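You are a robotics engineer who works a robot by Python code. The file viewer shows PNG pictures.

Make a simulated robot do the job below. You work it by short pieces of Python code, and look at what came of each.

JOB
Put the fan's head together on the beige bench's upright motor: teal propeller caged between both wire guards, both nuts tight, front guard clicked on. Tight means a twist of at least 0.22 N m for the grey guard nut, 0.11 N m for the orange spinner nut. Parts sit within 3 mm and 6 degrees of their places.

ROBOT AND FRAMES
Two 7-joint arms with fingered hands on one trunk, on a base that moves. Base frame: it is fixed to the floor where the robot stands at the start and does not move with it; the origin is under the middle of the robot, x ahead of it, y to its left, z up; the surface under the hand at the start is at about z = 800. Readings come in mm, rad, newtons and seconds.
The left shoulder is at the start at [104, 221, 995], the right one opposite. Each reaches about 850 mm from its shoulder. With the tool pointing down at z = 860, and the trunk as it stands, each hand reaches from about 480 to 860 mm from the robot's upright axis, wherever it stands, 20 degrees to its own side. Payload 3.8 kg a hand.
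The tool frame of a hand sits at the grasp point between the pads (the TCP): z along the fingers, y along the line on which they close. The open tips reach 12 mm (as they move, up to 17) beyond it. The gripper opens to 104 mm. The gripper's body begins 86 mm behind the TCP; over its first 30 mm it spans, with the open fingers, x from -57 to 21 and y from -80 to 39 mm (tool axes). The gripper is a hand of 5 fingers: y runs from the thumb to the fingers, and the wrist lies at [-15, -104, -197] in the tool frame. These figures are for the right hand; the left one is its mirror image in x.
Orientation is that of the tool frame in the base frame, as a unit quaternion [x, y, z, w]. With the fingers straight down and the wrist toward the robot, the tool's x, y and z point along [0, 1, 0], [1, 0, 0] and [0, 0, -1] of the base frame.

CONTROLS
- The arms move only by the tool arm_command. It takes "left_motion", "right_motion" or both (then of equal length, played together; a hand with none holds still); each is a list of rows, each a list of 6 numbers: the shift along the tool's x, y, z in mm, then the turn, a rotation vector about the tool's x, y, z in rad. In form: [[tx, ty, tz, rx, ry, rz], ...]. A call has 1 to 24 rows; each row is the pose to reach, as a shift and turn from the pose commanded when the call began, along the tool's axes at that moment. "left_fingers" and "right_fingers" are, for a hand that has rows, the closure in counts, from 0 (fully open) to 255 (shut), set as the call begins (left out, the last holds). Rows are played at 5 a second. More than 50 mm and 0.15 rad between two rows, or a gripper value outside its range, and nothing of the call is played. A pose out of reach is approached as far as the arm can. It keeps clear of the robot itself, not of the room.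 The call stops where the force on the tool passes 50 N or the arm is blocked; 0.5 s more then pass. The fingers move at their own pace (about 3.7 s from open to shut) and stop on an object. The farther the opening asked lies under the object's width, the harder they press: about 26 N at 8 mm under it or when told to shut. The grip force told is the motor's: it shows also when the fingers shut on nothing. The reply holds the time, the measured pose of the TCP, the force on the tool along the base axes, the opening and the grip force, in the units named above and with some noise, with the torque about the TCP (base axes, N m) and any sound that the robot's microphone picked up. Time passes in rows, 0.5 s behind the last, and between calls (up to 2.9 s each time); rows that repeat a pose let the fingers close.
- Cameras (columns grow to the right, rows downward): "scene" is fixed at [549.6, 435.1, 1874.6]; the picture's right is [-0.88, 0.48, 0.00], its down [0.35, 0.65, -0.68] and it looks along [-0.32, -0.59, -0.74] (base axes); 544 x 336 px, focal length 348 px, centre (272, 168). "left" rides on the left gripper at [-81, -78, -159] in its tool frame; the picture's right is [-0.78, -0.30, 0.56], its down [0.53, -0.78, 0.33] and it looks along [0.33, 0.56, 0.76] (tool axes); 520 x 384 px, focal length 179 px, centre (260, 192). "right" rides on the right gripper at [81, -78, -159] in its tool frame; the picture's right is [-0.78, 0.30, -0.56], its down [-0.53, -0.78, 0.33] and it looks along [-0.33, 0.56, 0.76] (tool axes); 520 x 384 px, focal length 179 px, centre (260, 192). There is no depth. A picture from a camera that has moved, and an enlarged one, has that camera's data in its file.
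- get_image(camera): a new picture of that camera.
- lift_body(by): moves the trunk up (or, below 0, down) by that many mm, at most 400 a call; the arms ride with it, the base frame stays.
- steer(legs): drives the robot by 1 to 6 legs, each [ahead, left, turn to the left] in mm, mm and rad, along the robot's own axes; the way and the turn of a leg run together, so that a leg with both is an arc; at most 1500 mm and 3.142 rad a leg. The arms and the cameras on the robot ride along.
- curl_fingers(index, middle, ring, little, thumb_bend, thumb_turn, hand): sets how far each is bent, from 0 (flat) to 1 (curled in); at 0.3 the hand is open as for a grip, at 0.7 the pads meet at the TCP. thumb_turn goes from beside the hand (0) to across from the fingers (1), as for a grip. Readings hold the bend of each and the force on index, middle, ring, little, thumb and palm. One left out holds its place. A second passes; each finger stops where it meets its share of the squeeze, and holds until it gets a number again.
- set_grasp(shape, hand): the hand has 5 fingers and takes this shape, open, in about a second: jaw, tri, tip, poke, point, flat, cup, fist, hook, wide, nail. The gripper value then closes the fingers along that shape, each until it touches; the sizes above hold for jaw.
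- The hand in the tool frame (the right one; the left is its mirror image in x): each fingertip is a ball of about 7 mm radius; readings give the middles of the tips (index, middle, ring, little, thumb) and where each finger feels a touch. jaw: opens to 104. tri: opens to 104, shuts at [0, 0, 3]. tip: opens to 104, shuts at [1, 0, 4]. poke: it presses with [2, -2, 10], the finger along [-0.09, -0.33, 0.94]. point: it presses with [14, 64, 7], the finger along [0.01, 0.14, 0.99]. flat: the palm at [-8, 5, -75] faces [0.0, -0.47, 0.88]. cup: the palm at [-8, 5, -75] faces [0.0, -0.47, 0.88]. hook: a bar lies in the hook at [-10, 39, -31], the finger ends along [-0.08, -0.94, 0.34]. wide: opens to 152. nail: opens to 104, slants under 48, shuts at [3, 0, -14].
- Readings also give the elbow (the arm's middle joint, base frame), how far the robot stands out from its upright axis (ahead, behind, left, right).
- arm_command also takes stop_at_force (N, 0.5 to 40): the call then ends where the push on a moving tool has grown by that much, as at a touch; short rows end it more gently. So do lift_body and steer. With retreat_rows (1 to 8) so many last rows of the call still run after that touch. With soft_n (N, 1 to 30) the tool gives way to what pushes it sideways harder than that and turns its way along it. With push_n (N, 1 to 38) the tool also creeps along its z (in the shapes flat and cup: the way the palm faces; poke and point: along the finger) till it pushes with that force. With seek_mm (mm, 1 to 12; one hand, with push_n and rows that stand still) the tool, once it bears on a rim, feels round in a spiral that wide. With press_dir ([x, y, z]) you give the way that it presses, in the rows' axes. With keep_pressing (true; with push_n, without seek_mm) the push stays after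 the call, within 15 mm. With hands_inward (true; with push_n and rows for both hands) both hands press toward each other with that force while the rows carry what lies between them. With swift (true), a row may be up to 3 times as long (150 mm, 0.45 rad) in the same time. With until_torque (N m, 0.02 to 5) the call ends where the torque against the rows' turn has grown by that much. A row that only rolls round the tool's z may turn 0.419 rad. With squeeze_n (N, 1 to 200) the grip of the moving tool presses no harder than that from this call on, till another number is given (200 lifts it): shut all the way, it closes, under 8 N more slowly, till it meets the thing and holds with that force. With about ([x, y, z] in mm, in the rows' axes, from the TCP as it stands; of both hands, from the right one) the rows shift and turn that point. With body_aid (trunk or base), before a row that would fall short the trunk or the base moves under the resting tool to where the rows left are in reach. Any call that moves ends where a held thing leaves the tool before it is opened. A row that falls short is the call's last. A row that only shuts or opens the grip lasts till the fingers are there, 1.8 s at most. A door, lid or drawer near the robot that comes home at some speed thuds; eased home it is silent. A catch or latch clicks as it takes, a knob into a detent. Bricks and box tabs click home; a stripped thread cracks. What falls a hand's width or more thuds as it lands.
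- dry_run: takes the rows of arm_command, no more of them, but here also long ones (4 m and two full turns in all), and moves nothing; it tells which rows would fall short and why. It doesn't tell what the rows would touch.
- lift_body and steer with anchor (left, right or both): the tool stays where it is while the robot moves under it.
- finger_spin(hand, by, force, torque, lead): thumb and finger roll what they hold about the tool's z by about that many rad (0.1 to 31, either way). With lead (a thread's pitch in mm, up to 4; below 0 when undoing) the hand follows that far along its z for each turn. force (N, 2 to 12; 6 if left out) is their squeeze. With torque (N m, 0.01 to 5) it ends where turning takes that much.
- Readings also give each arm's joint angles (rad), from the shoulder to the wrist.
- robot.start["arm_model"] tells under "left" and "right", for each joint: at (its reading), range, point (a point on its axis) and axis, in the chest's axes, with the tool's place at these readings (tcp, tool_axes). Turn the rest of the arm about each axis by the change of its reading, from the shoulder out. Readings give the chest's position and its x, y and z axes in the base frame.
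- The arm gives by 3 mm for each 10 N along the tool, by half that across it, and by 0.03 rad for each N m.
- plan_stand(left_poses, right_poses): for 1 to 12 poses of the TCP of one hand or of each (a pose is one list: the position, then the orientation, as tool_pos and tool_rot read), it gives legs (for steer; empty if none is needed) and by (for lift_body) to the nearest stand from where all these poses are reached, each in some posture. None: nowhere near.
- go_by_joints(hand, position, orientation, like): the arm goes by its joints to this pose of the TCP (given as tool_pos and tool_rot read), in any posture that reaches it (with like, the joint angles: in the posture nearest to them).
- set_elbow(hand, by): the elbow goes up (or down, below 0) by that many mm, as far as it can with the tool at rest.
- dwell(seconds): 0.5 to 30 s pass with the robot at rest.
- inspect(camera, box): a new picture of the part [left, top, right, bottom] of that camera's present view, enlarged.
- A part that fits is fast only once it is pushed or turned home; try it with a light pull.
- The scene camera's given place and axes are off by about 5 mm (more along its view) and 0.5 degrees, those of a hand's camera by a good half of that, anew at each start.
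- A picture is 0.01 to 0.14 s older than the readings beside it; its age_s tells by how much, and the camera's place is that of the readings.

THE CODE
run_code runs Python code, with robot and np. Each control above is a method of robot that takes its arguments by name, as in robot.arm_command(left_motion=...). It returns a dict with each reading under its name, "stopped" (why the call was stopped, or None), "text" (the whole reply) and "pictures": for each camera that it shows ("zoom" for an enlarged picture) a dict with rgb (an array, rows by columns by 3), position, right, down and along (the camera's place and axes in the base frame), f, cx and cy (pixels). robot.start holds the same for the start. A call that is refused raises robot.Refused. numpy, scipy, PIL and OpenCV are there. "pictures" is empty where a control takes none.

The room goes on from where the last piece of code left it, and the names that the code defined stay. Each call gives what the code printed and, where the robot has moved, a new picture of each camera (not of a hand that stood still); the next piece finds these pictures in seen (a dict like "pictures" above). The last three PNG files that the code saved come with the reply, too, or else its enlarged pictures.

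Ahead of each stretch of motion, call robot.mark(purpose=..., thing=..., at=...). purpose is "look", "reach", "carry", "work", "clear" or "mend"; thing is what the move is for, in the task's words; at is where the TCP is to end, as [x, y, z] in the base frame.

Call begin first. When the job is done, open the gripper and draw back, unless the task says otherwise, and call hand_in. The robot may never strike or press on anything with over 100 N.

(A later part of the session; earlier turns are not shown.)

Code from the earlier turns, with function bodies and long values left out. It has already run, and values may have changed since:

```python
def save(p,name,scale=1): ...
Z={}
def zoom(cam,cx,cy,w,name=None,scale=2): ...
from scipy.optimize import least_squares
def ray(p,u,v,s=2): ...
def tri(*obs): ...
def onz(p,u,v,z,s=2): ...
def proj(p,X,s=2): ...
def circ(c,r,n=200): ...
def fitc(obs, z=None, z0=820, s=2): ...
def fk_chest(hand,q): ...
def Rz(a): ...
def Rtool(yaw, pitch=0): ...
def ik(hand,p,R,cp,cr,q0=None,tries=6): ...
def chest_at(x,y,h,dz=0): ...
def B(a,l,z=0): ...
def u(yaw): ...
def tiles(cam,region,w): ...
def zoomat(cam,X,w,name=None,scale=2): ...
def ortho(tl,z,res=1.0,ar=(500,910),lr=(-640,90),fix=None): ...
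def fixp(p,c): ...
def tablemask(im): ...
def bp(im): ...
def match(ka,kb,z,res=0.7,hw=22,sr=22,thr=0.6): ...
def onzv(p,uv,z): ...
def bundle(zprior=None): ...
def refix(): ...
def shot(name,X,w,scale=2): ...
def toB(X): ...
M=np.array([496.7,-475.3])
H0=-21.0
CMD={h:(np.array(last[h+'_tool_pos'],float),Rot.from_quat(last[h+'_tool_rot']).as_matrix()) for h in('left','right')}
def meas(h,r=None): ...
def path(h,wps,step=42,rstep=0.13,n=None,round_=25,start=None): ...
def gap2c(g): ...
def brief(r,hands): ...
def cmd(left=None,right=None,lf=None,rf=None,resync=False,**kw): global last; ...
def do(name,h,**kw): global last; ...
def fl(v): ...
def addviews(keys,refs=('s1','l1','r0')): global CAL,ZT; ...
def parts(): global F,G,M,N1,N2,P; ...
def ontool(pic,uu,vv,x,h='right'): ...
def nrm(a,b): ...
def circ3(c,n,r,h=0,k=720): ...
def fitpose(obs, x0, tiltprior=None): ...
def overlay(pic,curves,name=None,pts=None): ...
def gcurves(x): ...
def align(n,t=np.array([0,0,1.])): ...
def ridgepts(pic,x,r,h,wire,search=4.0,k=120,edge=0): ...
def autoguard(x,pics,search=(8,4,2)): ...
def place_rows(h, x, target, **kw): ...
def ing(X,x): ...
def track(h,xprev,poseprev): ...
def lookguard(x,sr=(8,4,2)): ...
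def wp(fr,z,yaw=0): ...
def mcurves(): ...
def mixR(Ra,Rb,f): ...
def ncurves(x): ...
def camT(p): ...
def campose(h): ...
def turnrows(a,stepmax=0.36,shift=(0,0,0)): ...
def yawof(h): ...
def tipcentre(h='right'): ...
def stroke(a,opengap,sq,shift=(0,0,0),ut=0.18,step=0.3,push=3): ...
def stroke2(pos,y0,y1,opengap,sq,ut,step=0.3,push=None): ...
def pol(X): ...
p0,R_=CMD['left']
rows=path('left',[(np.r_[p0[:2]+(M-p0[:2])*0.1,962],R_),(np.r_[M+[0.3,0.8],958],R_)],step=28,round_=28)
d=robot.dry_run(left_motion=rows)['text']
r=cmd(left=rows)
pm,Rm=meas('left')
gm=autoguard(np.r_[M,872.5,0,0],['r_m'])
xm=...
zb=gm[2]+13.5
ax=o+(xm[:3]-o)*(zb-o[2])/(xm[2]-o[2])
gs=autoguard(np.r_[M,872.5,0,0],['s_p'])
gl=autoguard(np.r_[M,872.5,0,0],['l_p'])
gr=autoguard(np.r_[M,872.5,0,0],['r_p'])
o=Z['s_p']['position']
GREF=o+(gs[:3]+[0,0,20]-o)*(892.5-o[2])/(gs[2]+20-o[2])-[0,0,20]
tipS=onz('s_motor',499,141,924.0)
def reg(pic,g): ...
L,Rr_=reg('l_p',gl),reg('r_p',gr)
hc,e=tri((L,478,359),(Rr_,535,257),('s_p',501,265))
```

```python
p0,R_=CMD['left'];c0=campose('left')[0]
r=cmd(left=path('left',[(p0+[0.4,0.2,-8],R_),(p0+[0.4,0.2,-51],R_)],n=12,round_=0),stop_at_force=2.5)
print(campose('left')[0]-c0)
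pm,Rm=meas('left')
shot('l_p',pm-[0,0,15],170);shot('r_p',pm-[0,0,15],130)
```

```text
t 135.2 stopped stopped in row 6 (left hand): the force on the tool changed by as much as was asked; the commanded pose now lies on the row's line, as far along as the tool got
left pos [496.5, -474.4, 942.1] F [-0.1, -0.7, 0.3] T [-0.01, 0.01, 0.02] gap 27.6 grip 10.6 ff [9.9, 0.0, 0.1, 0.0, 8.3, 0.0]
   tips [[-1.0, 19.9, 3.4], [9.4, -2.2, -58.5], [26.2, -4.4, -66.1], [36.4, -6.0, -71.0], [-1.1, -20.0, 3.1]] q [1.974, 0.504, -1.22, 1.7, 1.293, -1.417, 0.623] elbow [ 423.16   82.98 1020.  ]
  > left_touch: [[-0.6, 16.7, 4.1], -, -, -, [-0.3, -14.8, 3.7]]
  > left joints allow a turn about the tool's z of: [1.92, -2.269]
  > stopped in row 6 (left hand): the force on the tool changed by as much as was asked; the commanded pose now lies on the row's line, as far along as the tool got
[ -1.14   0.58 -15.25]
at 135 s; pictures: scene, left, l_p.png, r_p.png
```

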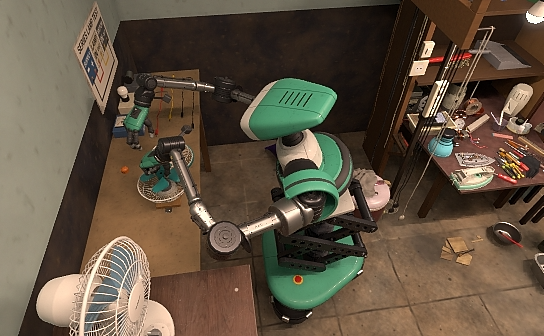

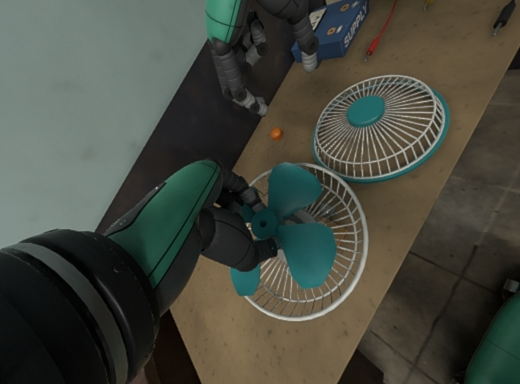

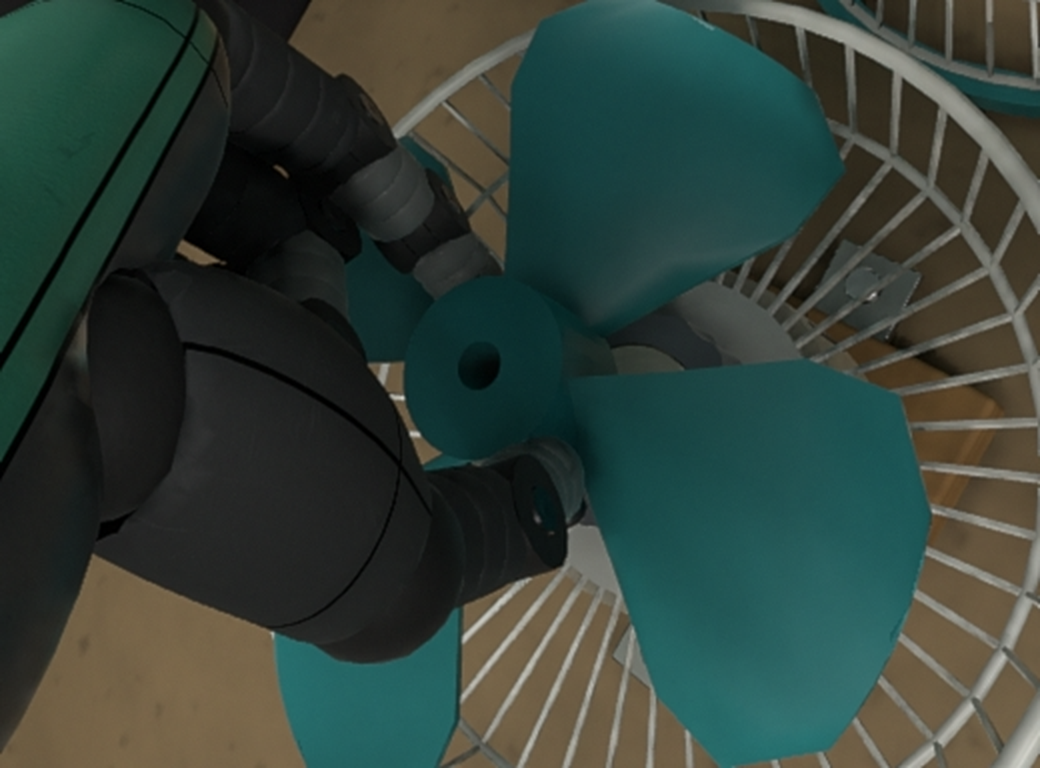

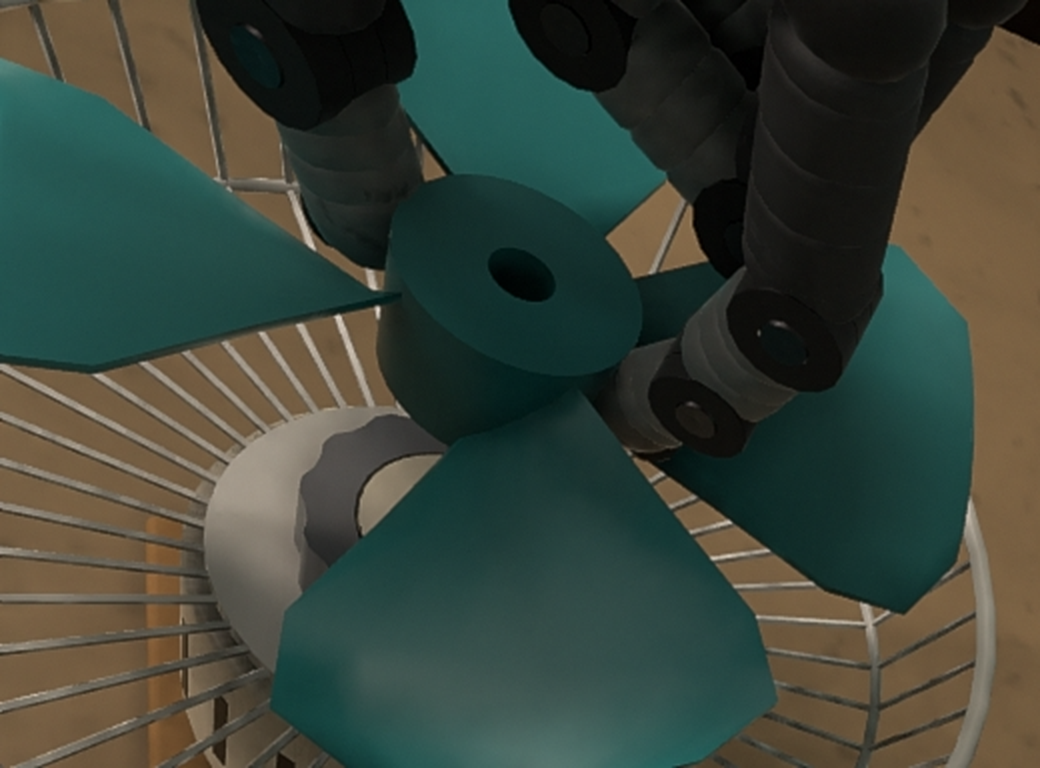

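```python
def samepose(pic,ref):
    q=dict(Z[pic])
    for k in('position','right','down','along'): q[k]=Z[ref][k]
    return q
Rq=samepose('r_p','r_m')
shot('s_p',np.r_[M,935],60)
tip,e=tri(('r_m',538.5,259),('s_motor',499,141));print('tip',tip,e)
print('check nut edge',onz('r_m',411,372,886),onz(Rq,357,515,886))
def darkcentre(pic,X,rad=40):
    p=Z[pic];c=proj(p,X,1)[0];im=np.asarray(p['rgb']).astype(float)[...,1];yy,xx=np.mgrid[:im.shape[0],:im.shape[1]]
    m=np.hypot(xx+.5-c[0],yy+.5-c[1])<rad;v=im[m];th=(np.percentile(v,8)+np.percentile(v,75))/2;k=m&(im<th);return (xx[k].mean()+.5)*2,(yy[k].mean()+.5)*2
sc=darkcentre('s_p',np.r_[M,945],20);print(sc)
h,e=tri((Rq,522,274),('s_p',*sc));print('hole top',h,e,h-tip)
```

```text
tip [ 496.88 -474.05  922.91] [0.1, 0.1]
check nut edge [ 480.96 -469.48  886.  ] [ 480.65 -469.17  886.  ]
(np.float64(508.1521739130435), np.float64(285.4710144927536))
hole top [ 495.43 -473.61  945.68] [0.3, 0.3] [-1.46  0.44 22.77]
at 135 s; pictures: s_p.png
```

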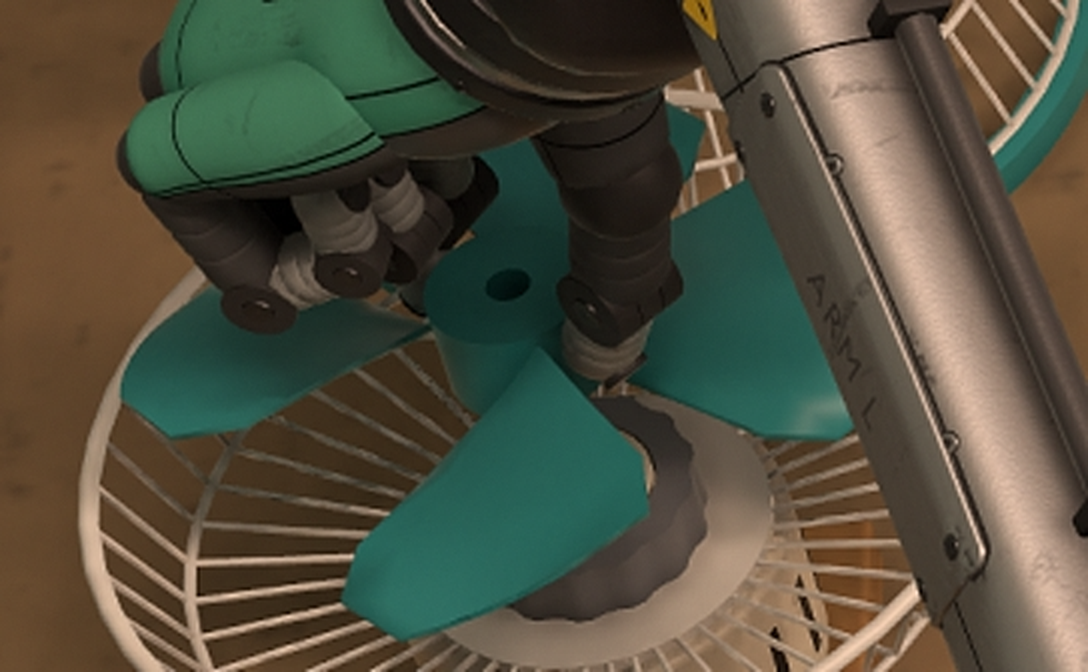

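```python
p0,R_=CMD['left'];c0=campose('left')[0]
d=np.array([2.3,-0.3,0])
rows=[fl(np.r_[R_.T@(d+[0,0,-z]),0,0,0]) for z in(0,0.7,2,4,7,11,15,20,25,29,32,34,36)]
r=cmd(left=rows,stop_at_force=3.5)
print(campose('left')[0]-c0)
pm,Rm=meas('left')
shot('l_p',pm-[0,0,15],170);shot('r_p',pm-[0,0,15],130);shot('s_p',np.r_[M,925],60)
```

```text
t 138.5 stopped stopped in row 13 (left hand): the force on the tool changed by as much as was asked; the commanded pose now lies on the row's line, as far along as the tool got
left pos [498.1, -475.7, 911.0] F [-0.1, 0.2, 0.9] T [0.0, -0.01, -0.01] gap 28.1 grip 10.1 ff [9.8, 0.1, 0.1, 0.1, 9.1, 0.0]
   tips [[-1.2, 19.0, 4.5], [9.4, -2.2, -58.5], [26.2, -4.4, -66.1], [36.4, -6.0, -71.0], [-1.3, -21.0, 3.6]] q [1.913, 0.522, -1.243, 1.733, 1.239, -1.374, 0.637] elbow [ 418.34   83.79 1001.7 ]
  > left_touch: [[-0.8, 16.0, 4.8], -, -, -, [-0.3, -14.5, 3.2]]
  > left joints allow a turn about the tool's z of: [1.92, -2.269]
  > stopped in row 13 (left hand): the force on the tool changed by as much as was asked; the commanded pose now lies on the row's line, as far along as the tool got
[  2.67  -2.18 -33.22]
at 139 s; pictures: scene, left, l_p.png, r_p.png, s_p.png
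```

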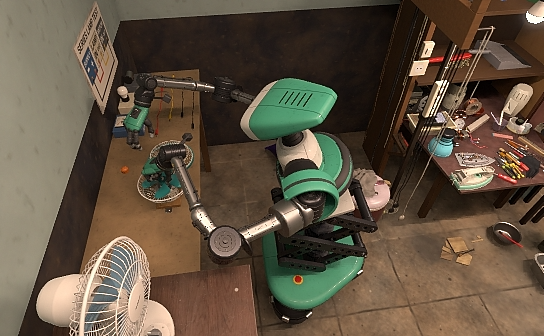

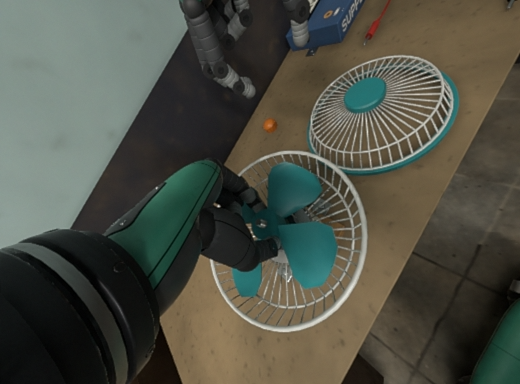

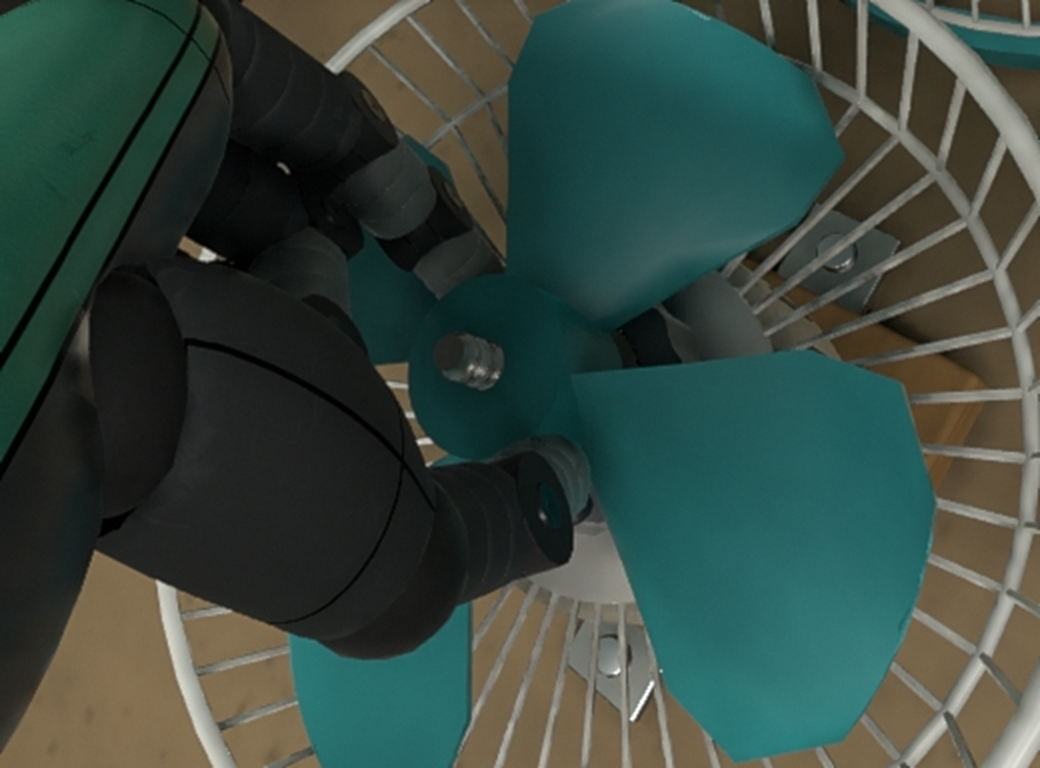

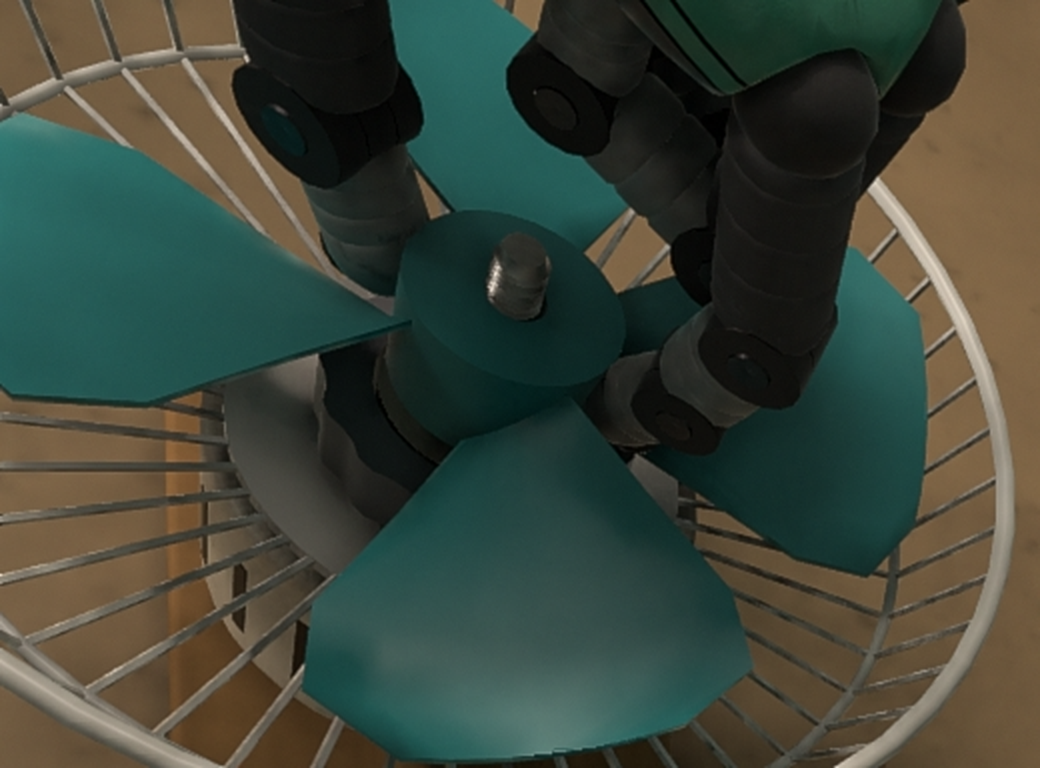

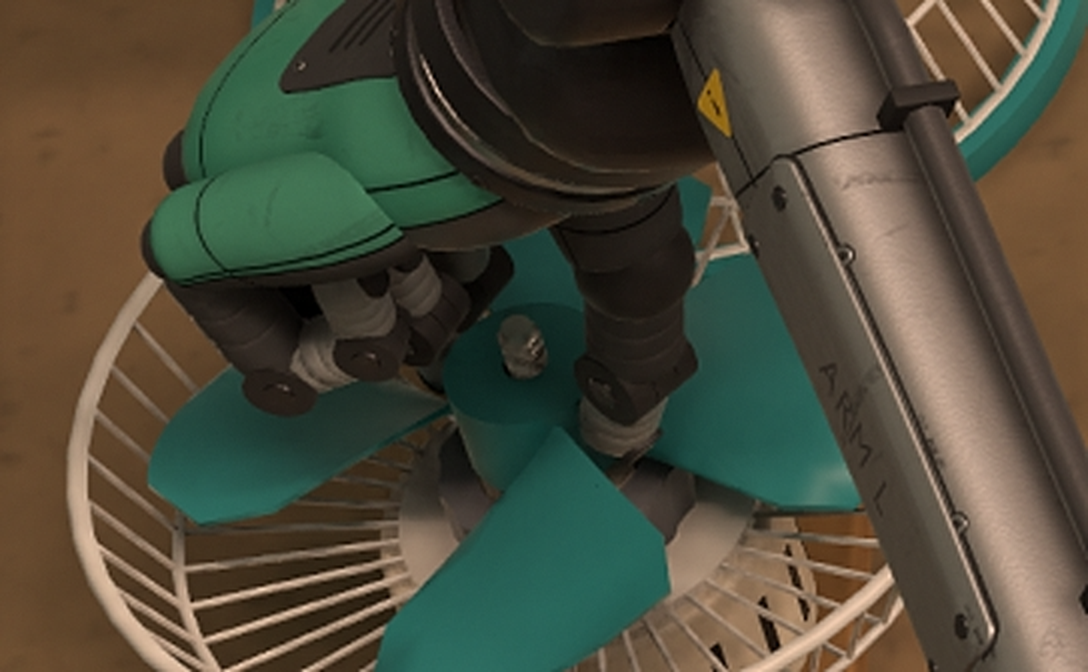

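```python
Ro=Rtool(H0+28);N2=np.array([614.0,-698.3])
pO=np.r_[N2,813.3]-Ro@[0.2,-0.5,0]
Lsb=(B(590,-60,1000),Rtool(H0-52))
p0,R_=CMD['left']
rowsL=[[0]*6]*2+path('left',[(p0+[0,0,55],R_),Lsb],step=34,round_=25)
rowsR=path('right',[(pO+[-8,0,90],Ro),(pO+[0,0,40],Ro)],n=len(rowsL))
d=robot.dry_run(left_motion=rowsL,right_motion=rowsR)['text'];print(len(rowsR),d)
if d.startswith('every'):
    robot.mark(purpose='reach',thing='orange spinner nut',at=fl(pO))
    do('set_grasp','right',shape='tip',hand='right')
    r=cmd(left=rowsL,right=rowsR,lf=gap2c(46),rf=gap2c(43))
    shot('r_o',np.r_[N2,810],90);shot('l_m',np.r_[M,895],150);shot('s_m',np.r_[M,905],70)
```

```text
12 every row is in reach
left fingertips at the last pose, as now bent (base frame): [[533.0, -288.0, 996.0], [536.0, -265.0, 1058.0], [551.0, -258.0, 1066.0], [561.0, -253.0, 1072.0], [521.0, -250.0, 997.0]]
right fingertips at the last pose, as now bent (base frame): [[648.0, -685.0, 852.0], [650.0, -703.0, 852.0], [610.0, -724.0, 911.0], [610.0, -735.0, 918.0], [577.0, -703.0, 853.0]]
t 139.4 stopped None
right pos [505.0, -646.9, 963.2] F [0.8, 0.3, -0.4] T [-0.01, -0.01, -0.02] gap 89.9 grip 0.2 ff [0.1, 0.0, 0.0, 0.0, 0.1, 0.0]
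   tips [[1.2, 57.3, 1.7], [-9.2, -4.0, -46.3], [-25.5, -7.2, -55.3], [-35.9, -7.9, -61.4], [0.8, -58.8, 1.3]] q [1.923, 0.705, -1.072, 1.304, 1.663, -1.456, -0.344] elbow [ 396.64 -647.88 1011.2 ]
  > left_touch: [[-1.3, 15.8, 5.5], -, -, -, [0.8, -15.0, 3.0]]
left err [0.5  2.02 0.1 ] [ 0.29 -1.95  2.37]
right err [-0.42 -0.26  2.  ] [-1.53  1.29 -7.5 ]
t 142.6 stopped None
left pos [528.4, -268.2, 1000.1] F [0.6, -0.4, -0.3] T [0.0, -0.03, -0.01] gap 46.5 grip 0.0 ff [0.0, 0.0, 0.0, 0.0, 0.1, 0.0]
   tips [[-0.9, 28.9, 4.5], [9.2, -4.0, -47.6], [24.8, -7.4, -54.3], [35.5, -7.7, -62.2], [-0.5, -31.1, 3.5]] q [1.871, 1.011, -0.911, 1.77, 1.756, -1.545, -0.096] elbow [ 328.98  198.46 1005.2 ]
right pos [614.1, -698.7, 855.3] F [0.3, -0.5, 0.3] T [0.0, 0.01, -0.03] gap 43.5 grip 0.1 ff [0.0, 0.1, 0.0, 0.1, 0.0, 0.0]
   tips [[-0.6, 29.2, 4.2], [-9.3, -4.0, -46.9], [-25.5, -7.2, -55.3], [-37.1, -7.9, -60.8], [0.0, -29.5, 3.3]] q [1.859, 0.457, -1.213, 0.866, 1.382, -1.15, -0.117] elbow [ 429.84 -578.05  992.2 ]
  > left joints allow a turn about the tool's z of: [1.396, -2.967]
  > right joints allow a turn about the tool's z of: [1.396, -0.349]
at 143 s; pictures: scene, right, left, r_o.png, l_m.png, s_m.png
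```

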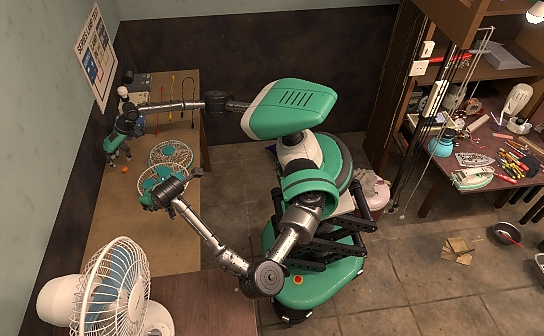

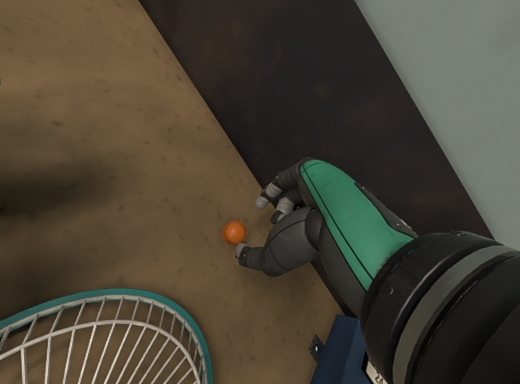

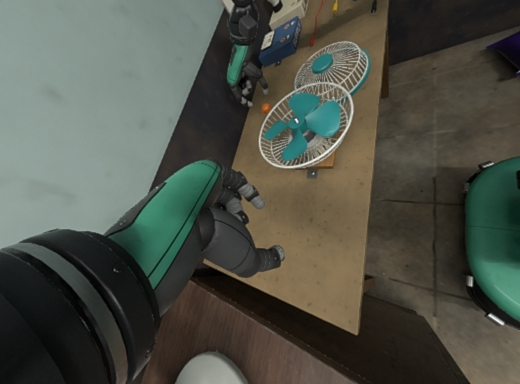

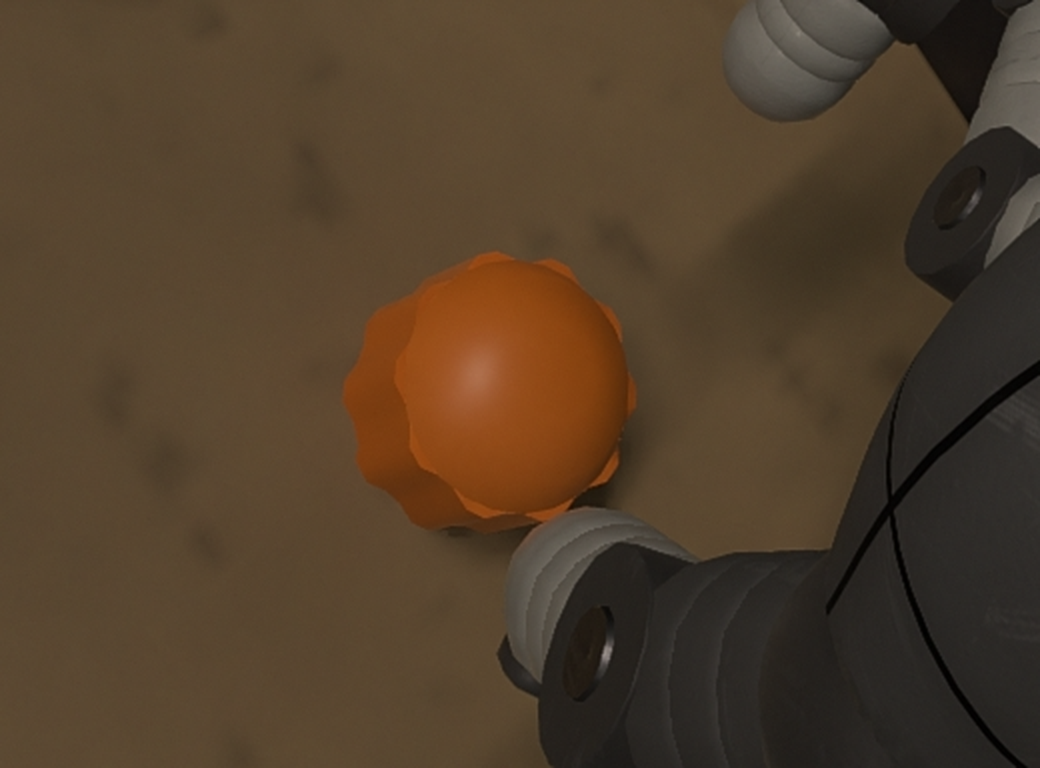

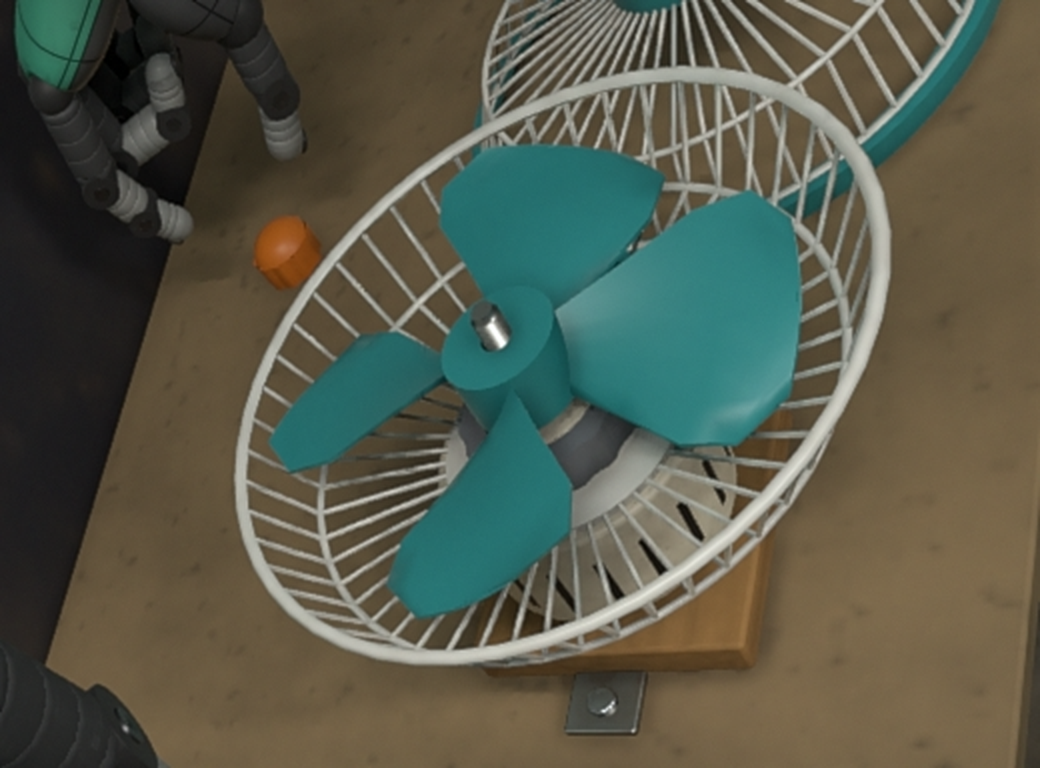

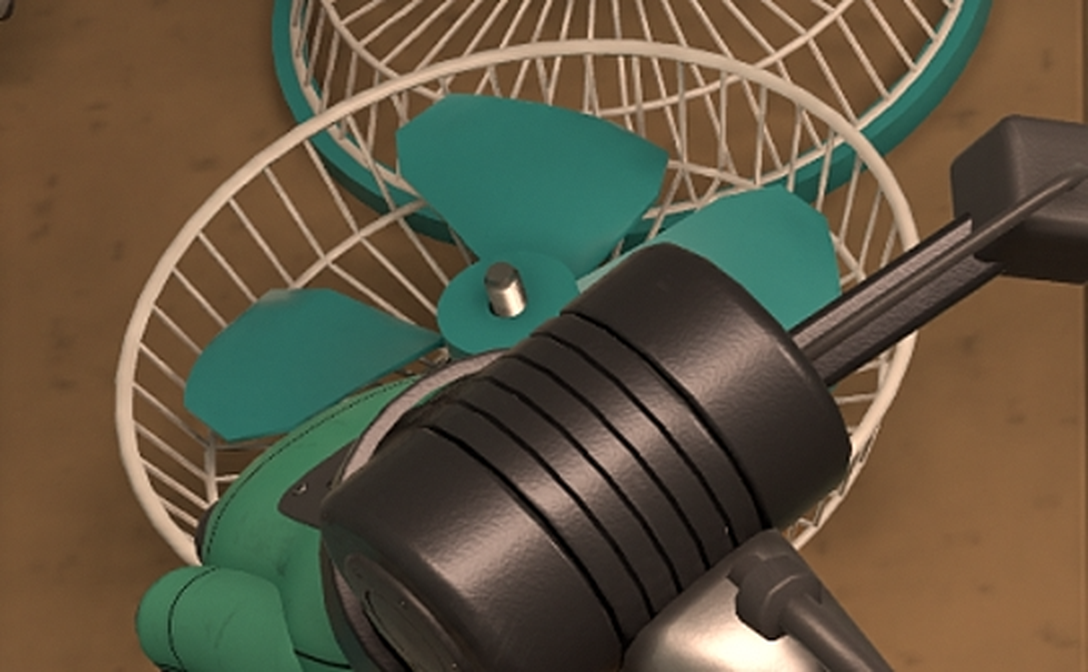

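```python
opts=[(494,251),(560,260),(617,318),(637,397),(615,470),(555,517),(485,516),(420,462),(395,378),(425,290)]
c=fitc([('r_o',opts)],z=813.3);print(c)
pc,Rc=campose('right');print(pc,CMD['right'][0],'nut in tool',Rc.T@(np.r_[c[0][:2],813.3]-pc))
dxy=((c[0][:2]-pc[:2])+(N2-meas('right')[0][:2]))/2-(Ro@[-0.2,-0.2,0])[:2];print(dxy)
zc=(pc[2]+meas('right')[0][2])/2;print(zc)
p0,R_=CMD['right'];dz=812.8-zc
r=cmd(right=path('right',[(p0+np.r_[dxy,dz+12],R_)],n=2))
r=cmd(right=path('right',[(p0+np.r_[dxy,dz],R_)],n=3),stop_at_force=3)
r=cmd(right=[[0]*6],rf=255,squeeze_n=9)
print(campose('right')[0])
shot('r_o0',meas('right')[0],90)
if r['right_gripper_force']>6 and r['right_finger_gap']>18:
    p0,R_=CMD['right']
    robot.mark(purpose='carry',thing='orange spinner nut',at=fl(np.r_[M,932]))
    r=cmd(right=path('right',[(p0+[0,0,40],R_)],n=3))
shot('r_o',meas('right')[0],90)
```

```text
(array([ 613.79, -699.46,   14.47]), 0.07)
[ 615.17 -699.42  856.04] [ 614.52 -698.44  853.3 ] nut in tool [ 0.32 -1.41 42.73]
[-0.57  0.41]
855.6675403647257
right err [ 0.05 -0.37  2.47] [-1.53  1.29 -7.5 ]
t 143.6 stopped None
right pos [614.0, -698.4, 824.9] F [-0.2, -0.1, 0.6] T [-0.01, 0.03, -0.02] gap 43.5 grip 0.0 ff [0.0, 0.0, 0.0, 0.0, 0.0, 0.1]
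   tips [[-0.6, 29.2, 4.2], [-9.3, -4.0, -46.9], [-25.5, -7.2, -55.3], [-37.1, -7.9, -60.8], [0.0, -29.5, 3.3]] q [1.801, 0.469, -1.213, 0.89, 1.365, -1.105, -0.113] elbow [ 427.64 -584.81  974.6 ]
  > right joints allow a turn about the tool's z of: [1.571, -0.349]
right err [0.05 0.13 3.97] [-1.53  1.29 -7.5 ]
t 145.2 stopped None
right pos [614.0, -697.9, 814.4] F [0.2, 0.5, -0.1] T [-0.02, -0.01, 0.0] gap 43.5 grip 0.0 ff [0.1, 0.0, 0.0, 0.1, 0.0, 0.1]
   tips [[-0.6, 29.2, 4.2], [-9.3, -4.0, -46.9], [-25.5, -7.2, -55.3], [-37.1, -7.9, -60.8], [0.0, -29.5, 3.3]] q [1.78, 0.473, -1.213, 0.899, 1.356, -1.086, -0.112] elbow [ 430.04 -585.16  969.7 ]
  > right joints allow a turn about the tool's z of: [1.571, -0.349]
right err [ 0.05 -0.07  3.77] [-1.53  1.29 -7.5 ]
t 147.0 stopped None
right pos [614.0, -698.1, 814.2] F [-0.4, 0.0, -0.6] T [0.02, 0.01, 0.0] gap 23.0 grip 9.0 ff [7.8, 0.0, 0.0, 0.0, 7.9, 0.0]
   tips [[1.6, 15.6, 4.6], [-7.5, -3.8, -51.5], [-25.4, -6.3, -59.7], [-36.2, -6.8, -66.1], [0.1, -20.2, 3.6]] q [1.78, 0.473, -1.213, 0.897, 1.356, -1.086, -0.112] elbow [ 430.04 -585.16  969.7 ]
  > left_mean force: [0.21, 0.18, 0.04]
  > right_mean force: [0.12, 0.01, 0.01]
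  > right_touch: [[0.7, 11.7, 3.5], -, -, -, [0.8, -13.6, 1.2]]
  > right joints allow a turn about the tool's z of: [1.571, -0.349]
[ 614.16 -697.27  814.11]
right err [-1.15  0.23  3.47] [-1.53  1.29 -7.5 ]
t 148.1 stopped None
right pos [612.8, -697.8, 853.9] F [-0.7, 0.7, 0.4] T [-0.02, 0.01, 0.0] gap 22.8 grip 9.2 ff [8.3, 0.0, 0.1, 0.1, 8.3, 0.0]
   tips [[1.0, 17.3, 4.0], [-8.0, -1.9, -58.6], [-24.3, -3.4, -65.7], [-37.3, -5.2, -70.6], [0.4, -19.4, 3.9]] q [1.841, 0.461, -1.185, 0.88, 1.36, -1.159, -0.113] elbow [ 430.03 -583.23  986.7 ]
  > right_touch: [[0.2, 11.7, 3.2], -, -, -, [0.7, -13.8, 3.6]]
  > right joints allow a turn about the tool's z of: [1.396, -0.349]
at 148 s; pictures: scene, right, r_o0.png, r_o.png
```

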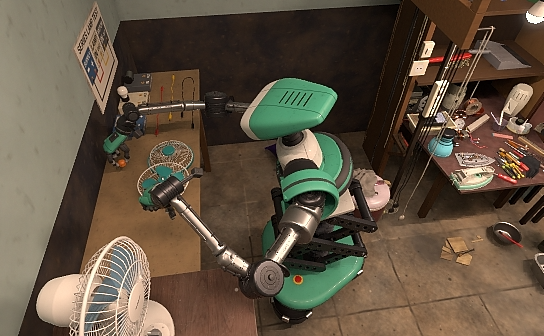

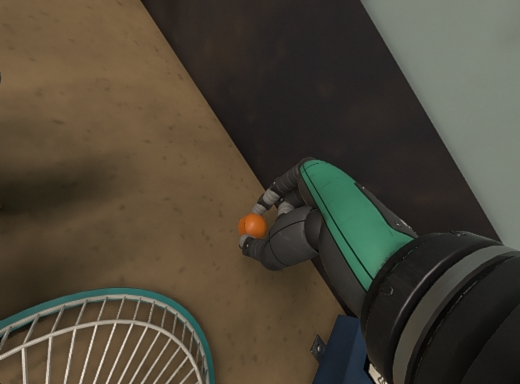

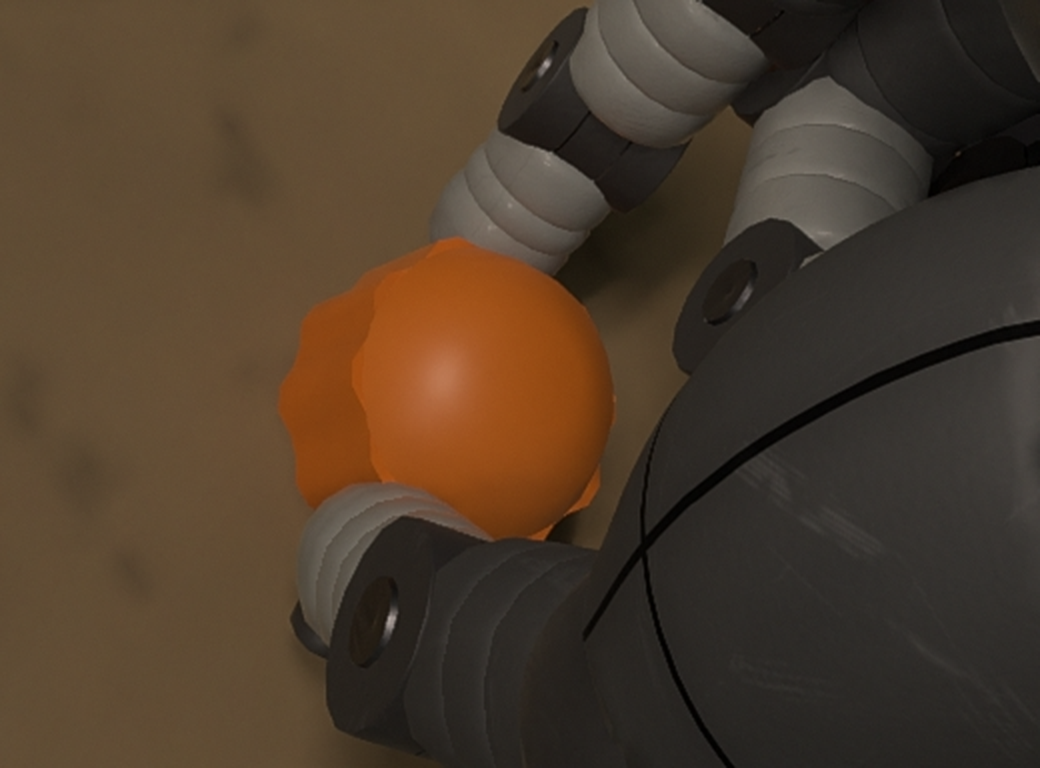

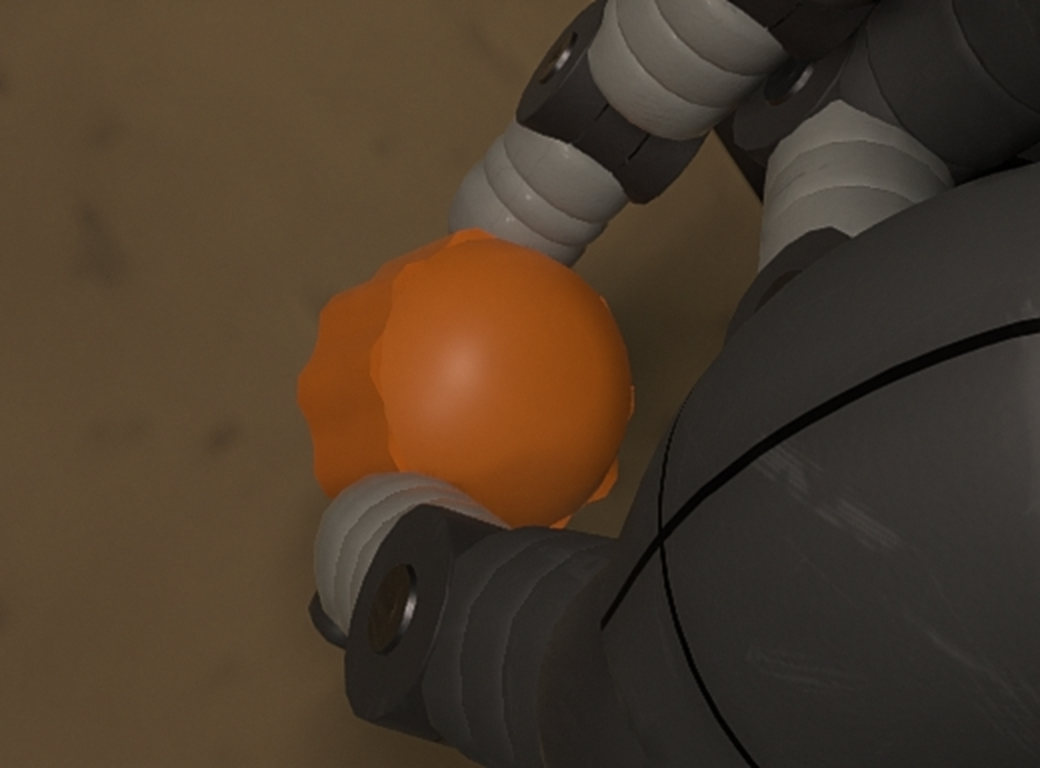

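```python
p0,R_=CMD['right'];CMD['right']=(p0+[0,0,3],Rz(-0.007)@R_);p0,R_=CMD['right']
Rb=Rtool(H0+75)
rows=path('right',[(np.r_[p0[:2]+(M-p0[:2])*0.3,960],mixR(R_,Rb,.4)),(np.r_[M+[6,-10],955],Rb),(np.r_[M,947]-Rb@[0.5,-1,0],Rb)],step=30,round_=14)
d=robot.dry_run(right_motion=rows)['text'];print(len(rows),d)
r=cmd(right=rows)
shot('r_o',np.r_[M,930],90);shot('l_o',np.r_[M,930],55);shot('s_o',np.r_[M,930],40)
```

```text
12 every row is in reach
right fingertips at the last pose, as now bent (base frame): [[506.0, -459.0, 943.0], [502.0, -480.0, 1006.0], [515.0, -491.0, 1013.0], [524.0, -499.0, 1018.0], [485.0, -489.0, 944.0]]
right err [-2.05  0.45 -0.8 ] [-2.6   5.    8.22]
t 150.9 stopped None
right pos [496.0, -472.8, 946.2] F [-0.1, 0.1, -0.5] T [-0.01, -0.03, -0.02] gap 22.5 grip 9.7 ff [8.2, 0.1, 0.0, 0.0, 8.2, 0.0]
   tips [[1.0, 17.3, 4.0], [-8.0, -1.9, -58.6], [-24.3, -3.4, -65.7], [-37.3, -5.2, -70.6], [0.4, -19.4, 3.9]] q [1.881, 0.473, -1.079, 1.45, 1.696, -1.436, -0.326] elbow [ 429.77 -585.59  999.4 ]
  > right_touch: [[-0.1, 11.9, 4.4], -, -, -, [0.9, -13.9, 2.7]]
  > right joints allow a turn about the tool's z of: [3.142, -1.047]
at 151 s; pictures: scene, right, r_o.png, l_o.png, s_o.png
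```

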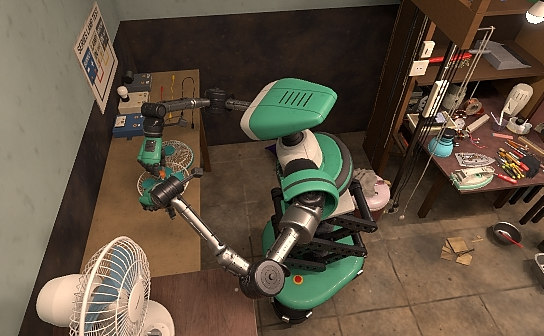

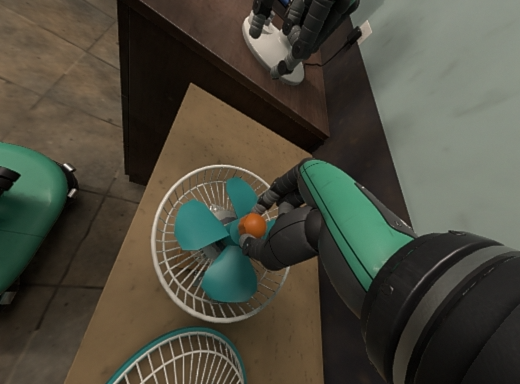

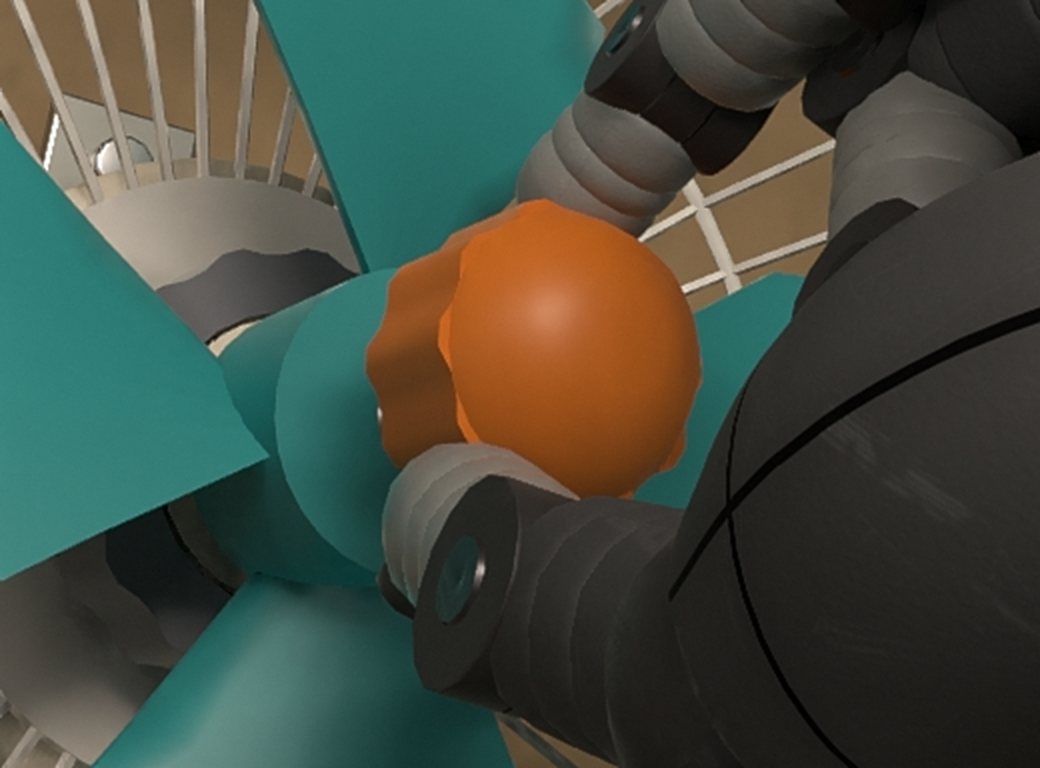

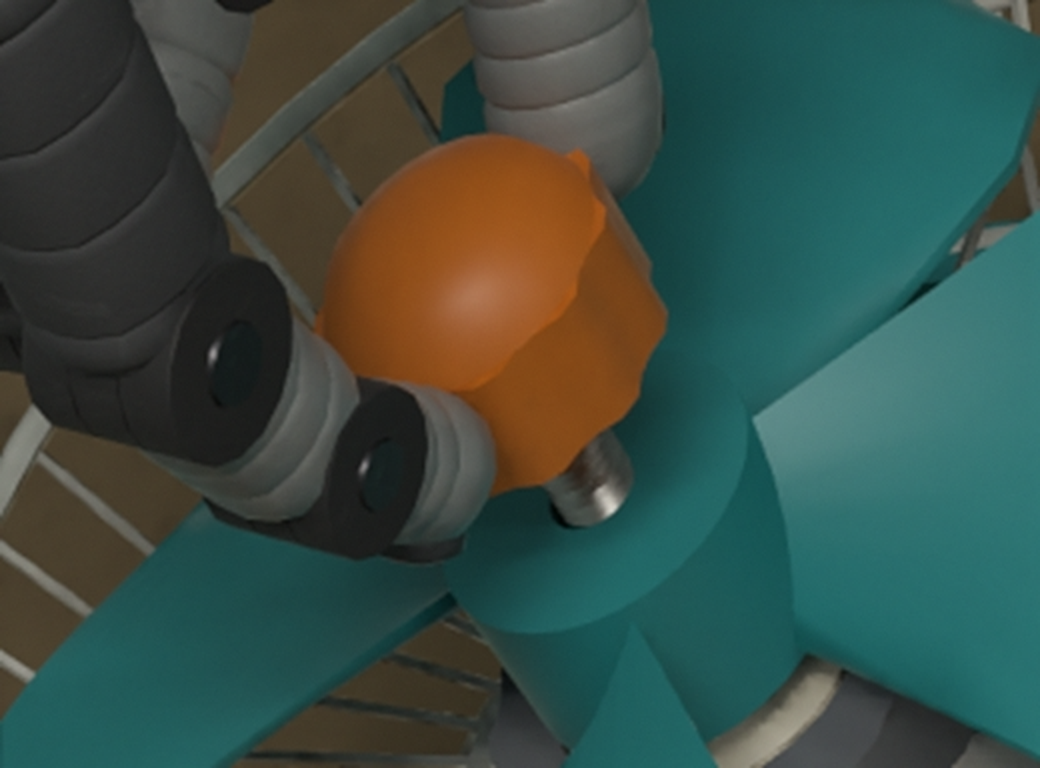

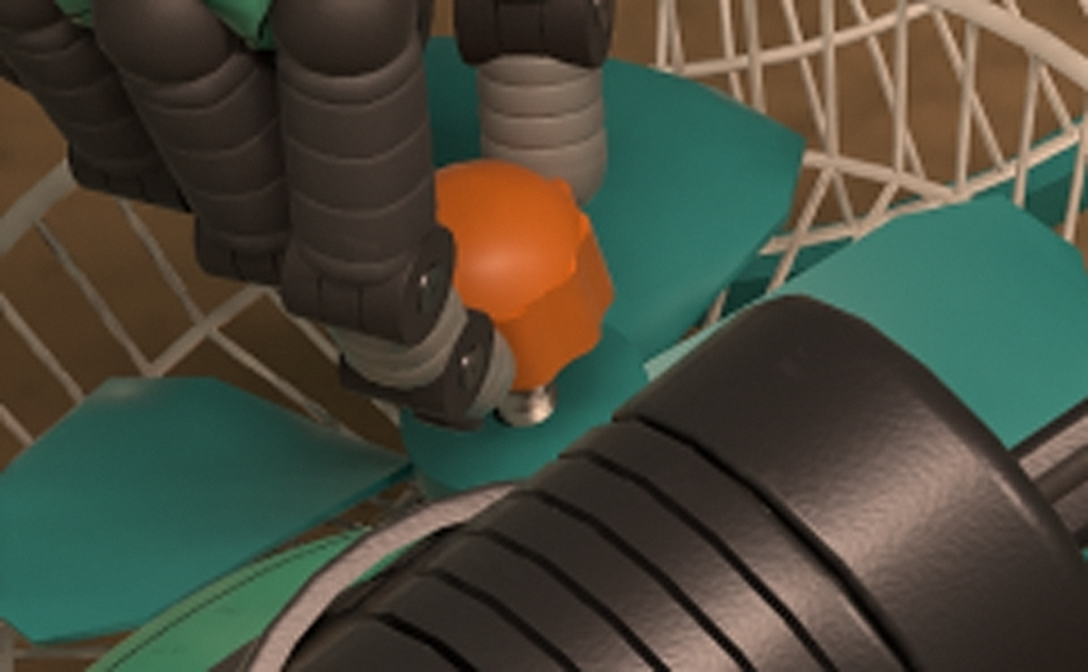

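```python
hubR=[(276,410),(300,325),(345,282),(385,269),(295,490),(340,552)]
hubL=[(535,632),(620,608),(700,535),(746,420),(735,385),(445,575),(475,620)]
HZ=913.2
for pic,pts in(('r_o',hubR),('l_o',hubL)):
    P_=np.array([onz(pic,a,b,HZ)[:2] for a,b in pts]);s=least_squares(lambda c:np.linalg.norm(P_-c,axis=1)-16,M);print(pic,s.x,s.fun)
    q=dict(Z[pic]);q['position']=q['position']+np.r_[M-s.x,0];Z[pic+'R']=q
print('shaft vs hub', onz('l_oR',592,490,HZ)[:2]-M)
obs=[('r_oR',14.5,14,[(540,199),(465,250),(439,333),(463,432),(686,452),(701,370)]),('r_oR',14.5,0,[(366,362),(390,452),(392,277)]),
('l_oR',14.5,14,[(583,152),(604,212),(568,305),(478,383),(315,325)]),('l_oR',14.5,0,[(667,322),(630,408),(545,483)])]
xo,e=fitpose(obs,np.r_[M,931,0,0]);print(xo,e,xo[:2]-M,np.degrees(xo[3:]))
xo2,e=fitpose(obs,np.r_[M,931,0,0],tiltprior=1000);print(xo2,e,xo2[:2]-M)
```

```text
r_o [ 496.87 -474.9 ] [-0.01  0.1   0.06 -0.07 -0.21  0.17]
l_o [ 500.4  -474.49] [ 0.05  0.22 -0.42  0.11  0.14 -0.18  0.19]
shaft vs hub [-0.33  0.34]
[ 496.32 -472.39  931.3     0.01   -0.  ] 0.14610657798381535 [-0.74  1.37] [ 0.31 -0.15]
[ 496.37 -472.42  931.33    0.     -0.  ] 0.14146194296262002 [-0.69  1.35]
at 151 s; pictures: none, as the robot has not moved
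```

```python
p0,R_=CMD['right'];c0=campose('right')[0]
d=np.array([0.7,-1.2,0])
rows=[fl(np.r_[R_.T@(d+[0,0,-z]),0,0,0]) for z in(2,4.5,6.5,8,9.5,11,12.5,14,15.5,17,18.5)]
r=cmd(right=rows,stop_at_force=2.2)
print(campose('right')[0]-c0)
shot('r_o',np.r_[M,925],90);shot('l_o',np.r_[M,925],55);shot('s_o',np.r_[M,925],40)
```

```text
t 153.4 stopped stopped in row 10 (right hand): the force on the tool changed by as much as was asked; the commanded pose now lies on the row's line, as far along as the tool got
right pos [496.4, -474.1, 931.8] F [-1.8, 1.0, -0.3] T [-0.02, 0.01, -0.01] gap 22.5 grip 9.0 ff [7.9, 0.0, 0.1, 0.1, 8.4, 0.0]
   tips [[0.9, 16.9, 3.9], [-8.0, -1.9, -58.6], [-24.3, -3.4, -65.7], [-37.3, -5.2, -70.6], [1.1, -19.0, 3.0]] q [1.852, 0.483, -1.082, 1.468, 1.682, -1.419, -0.333] elbow [ 428.02 -592.92  988.5 ]
  > right_touch: [[1.7, 12.7, 4.0], -, -, -, [1.5, -14.1, 3.2]]
  > right joints allow a turn about the tool's z of: [3.142, -1.222]
  > stopped in row 10 (right hand): the force on the tool changed by as much as was asked; the commanded pose now lies on the row's line, as far along as the tool got
[  1.14  -1.56 -14.22]
at 153 s; pictures: scene, right, r_o.png, l_o.png, s_o.png
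```

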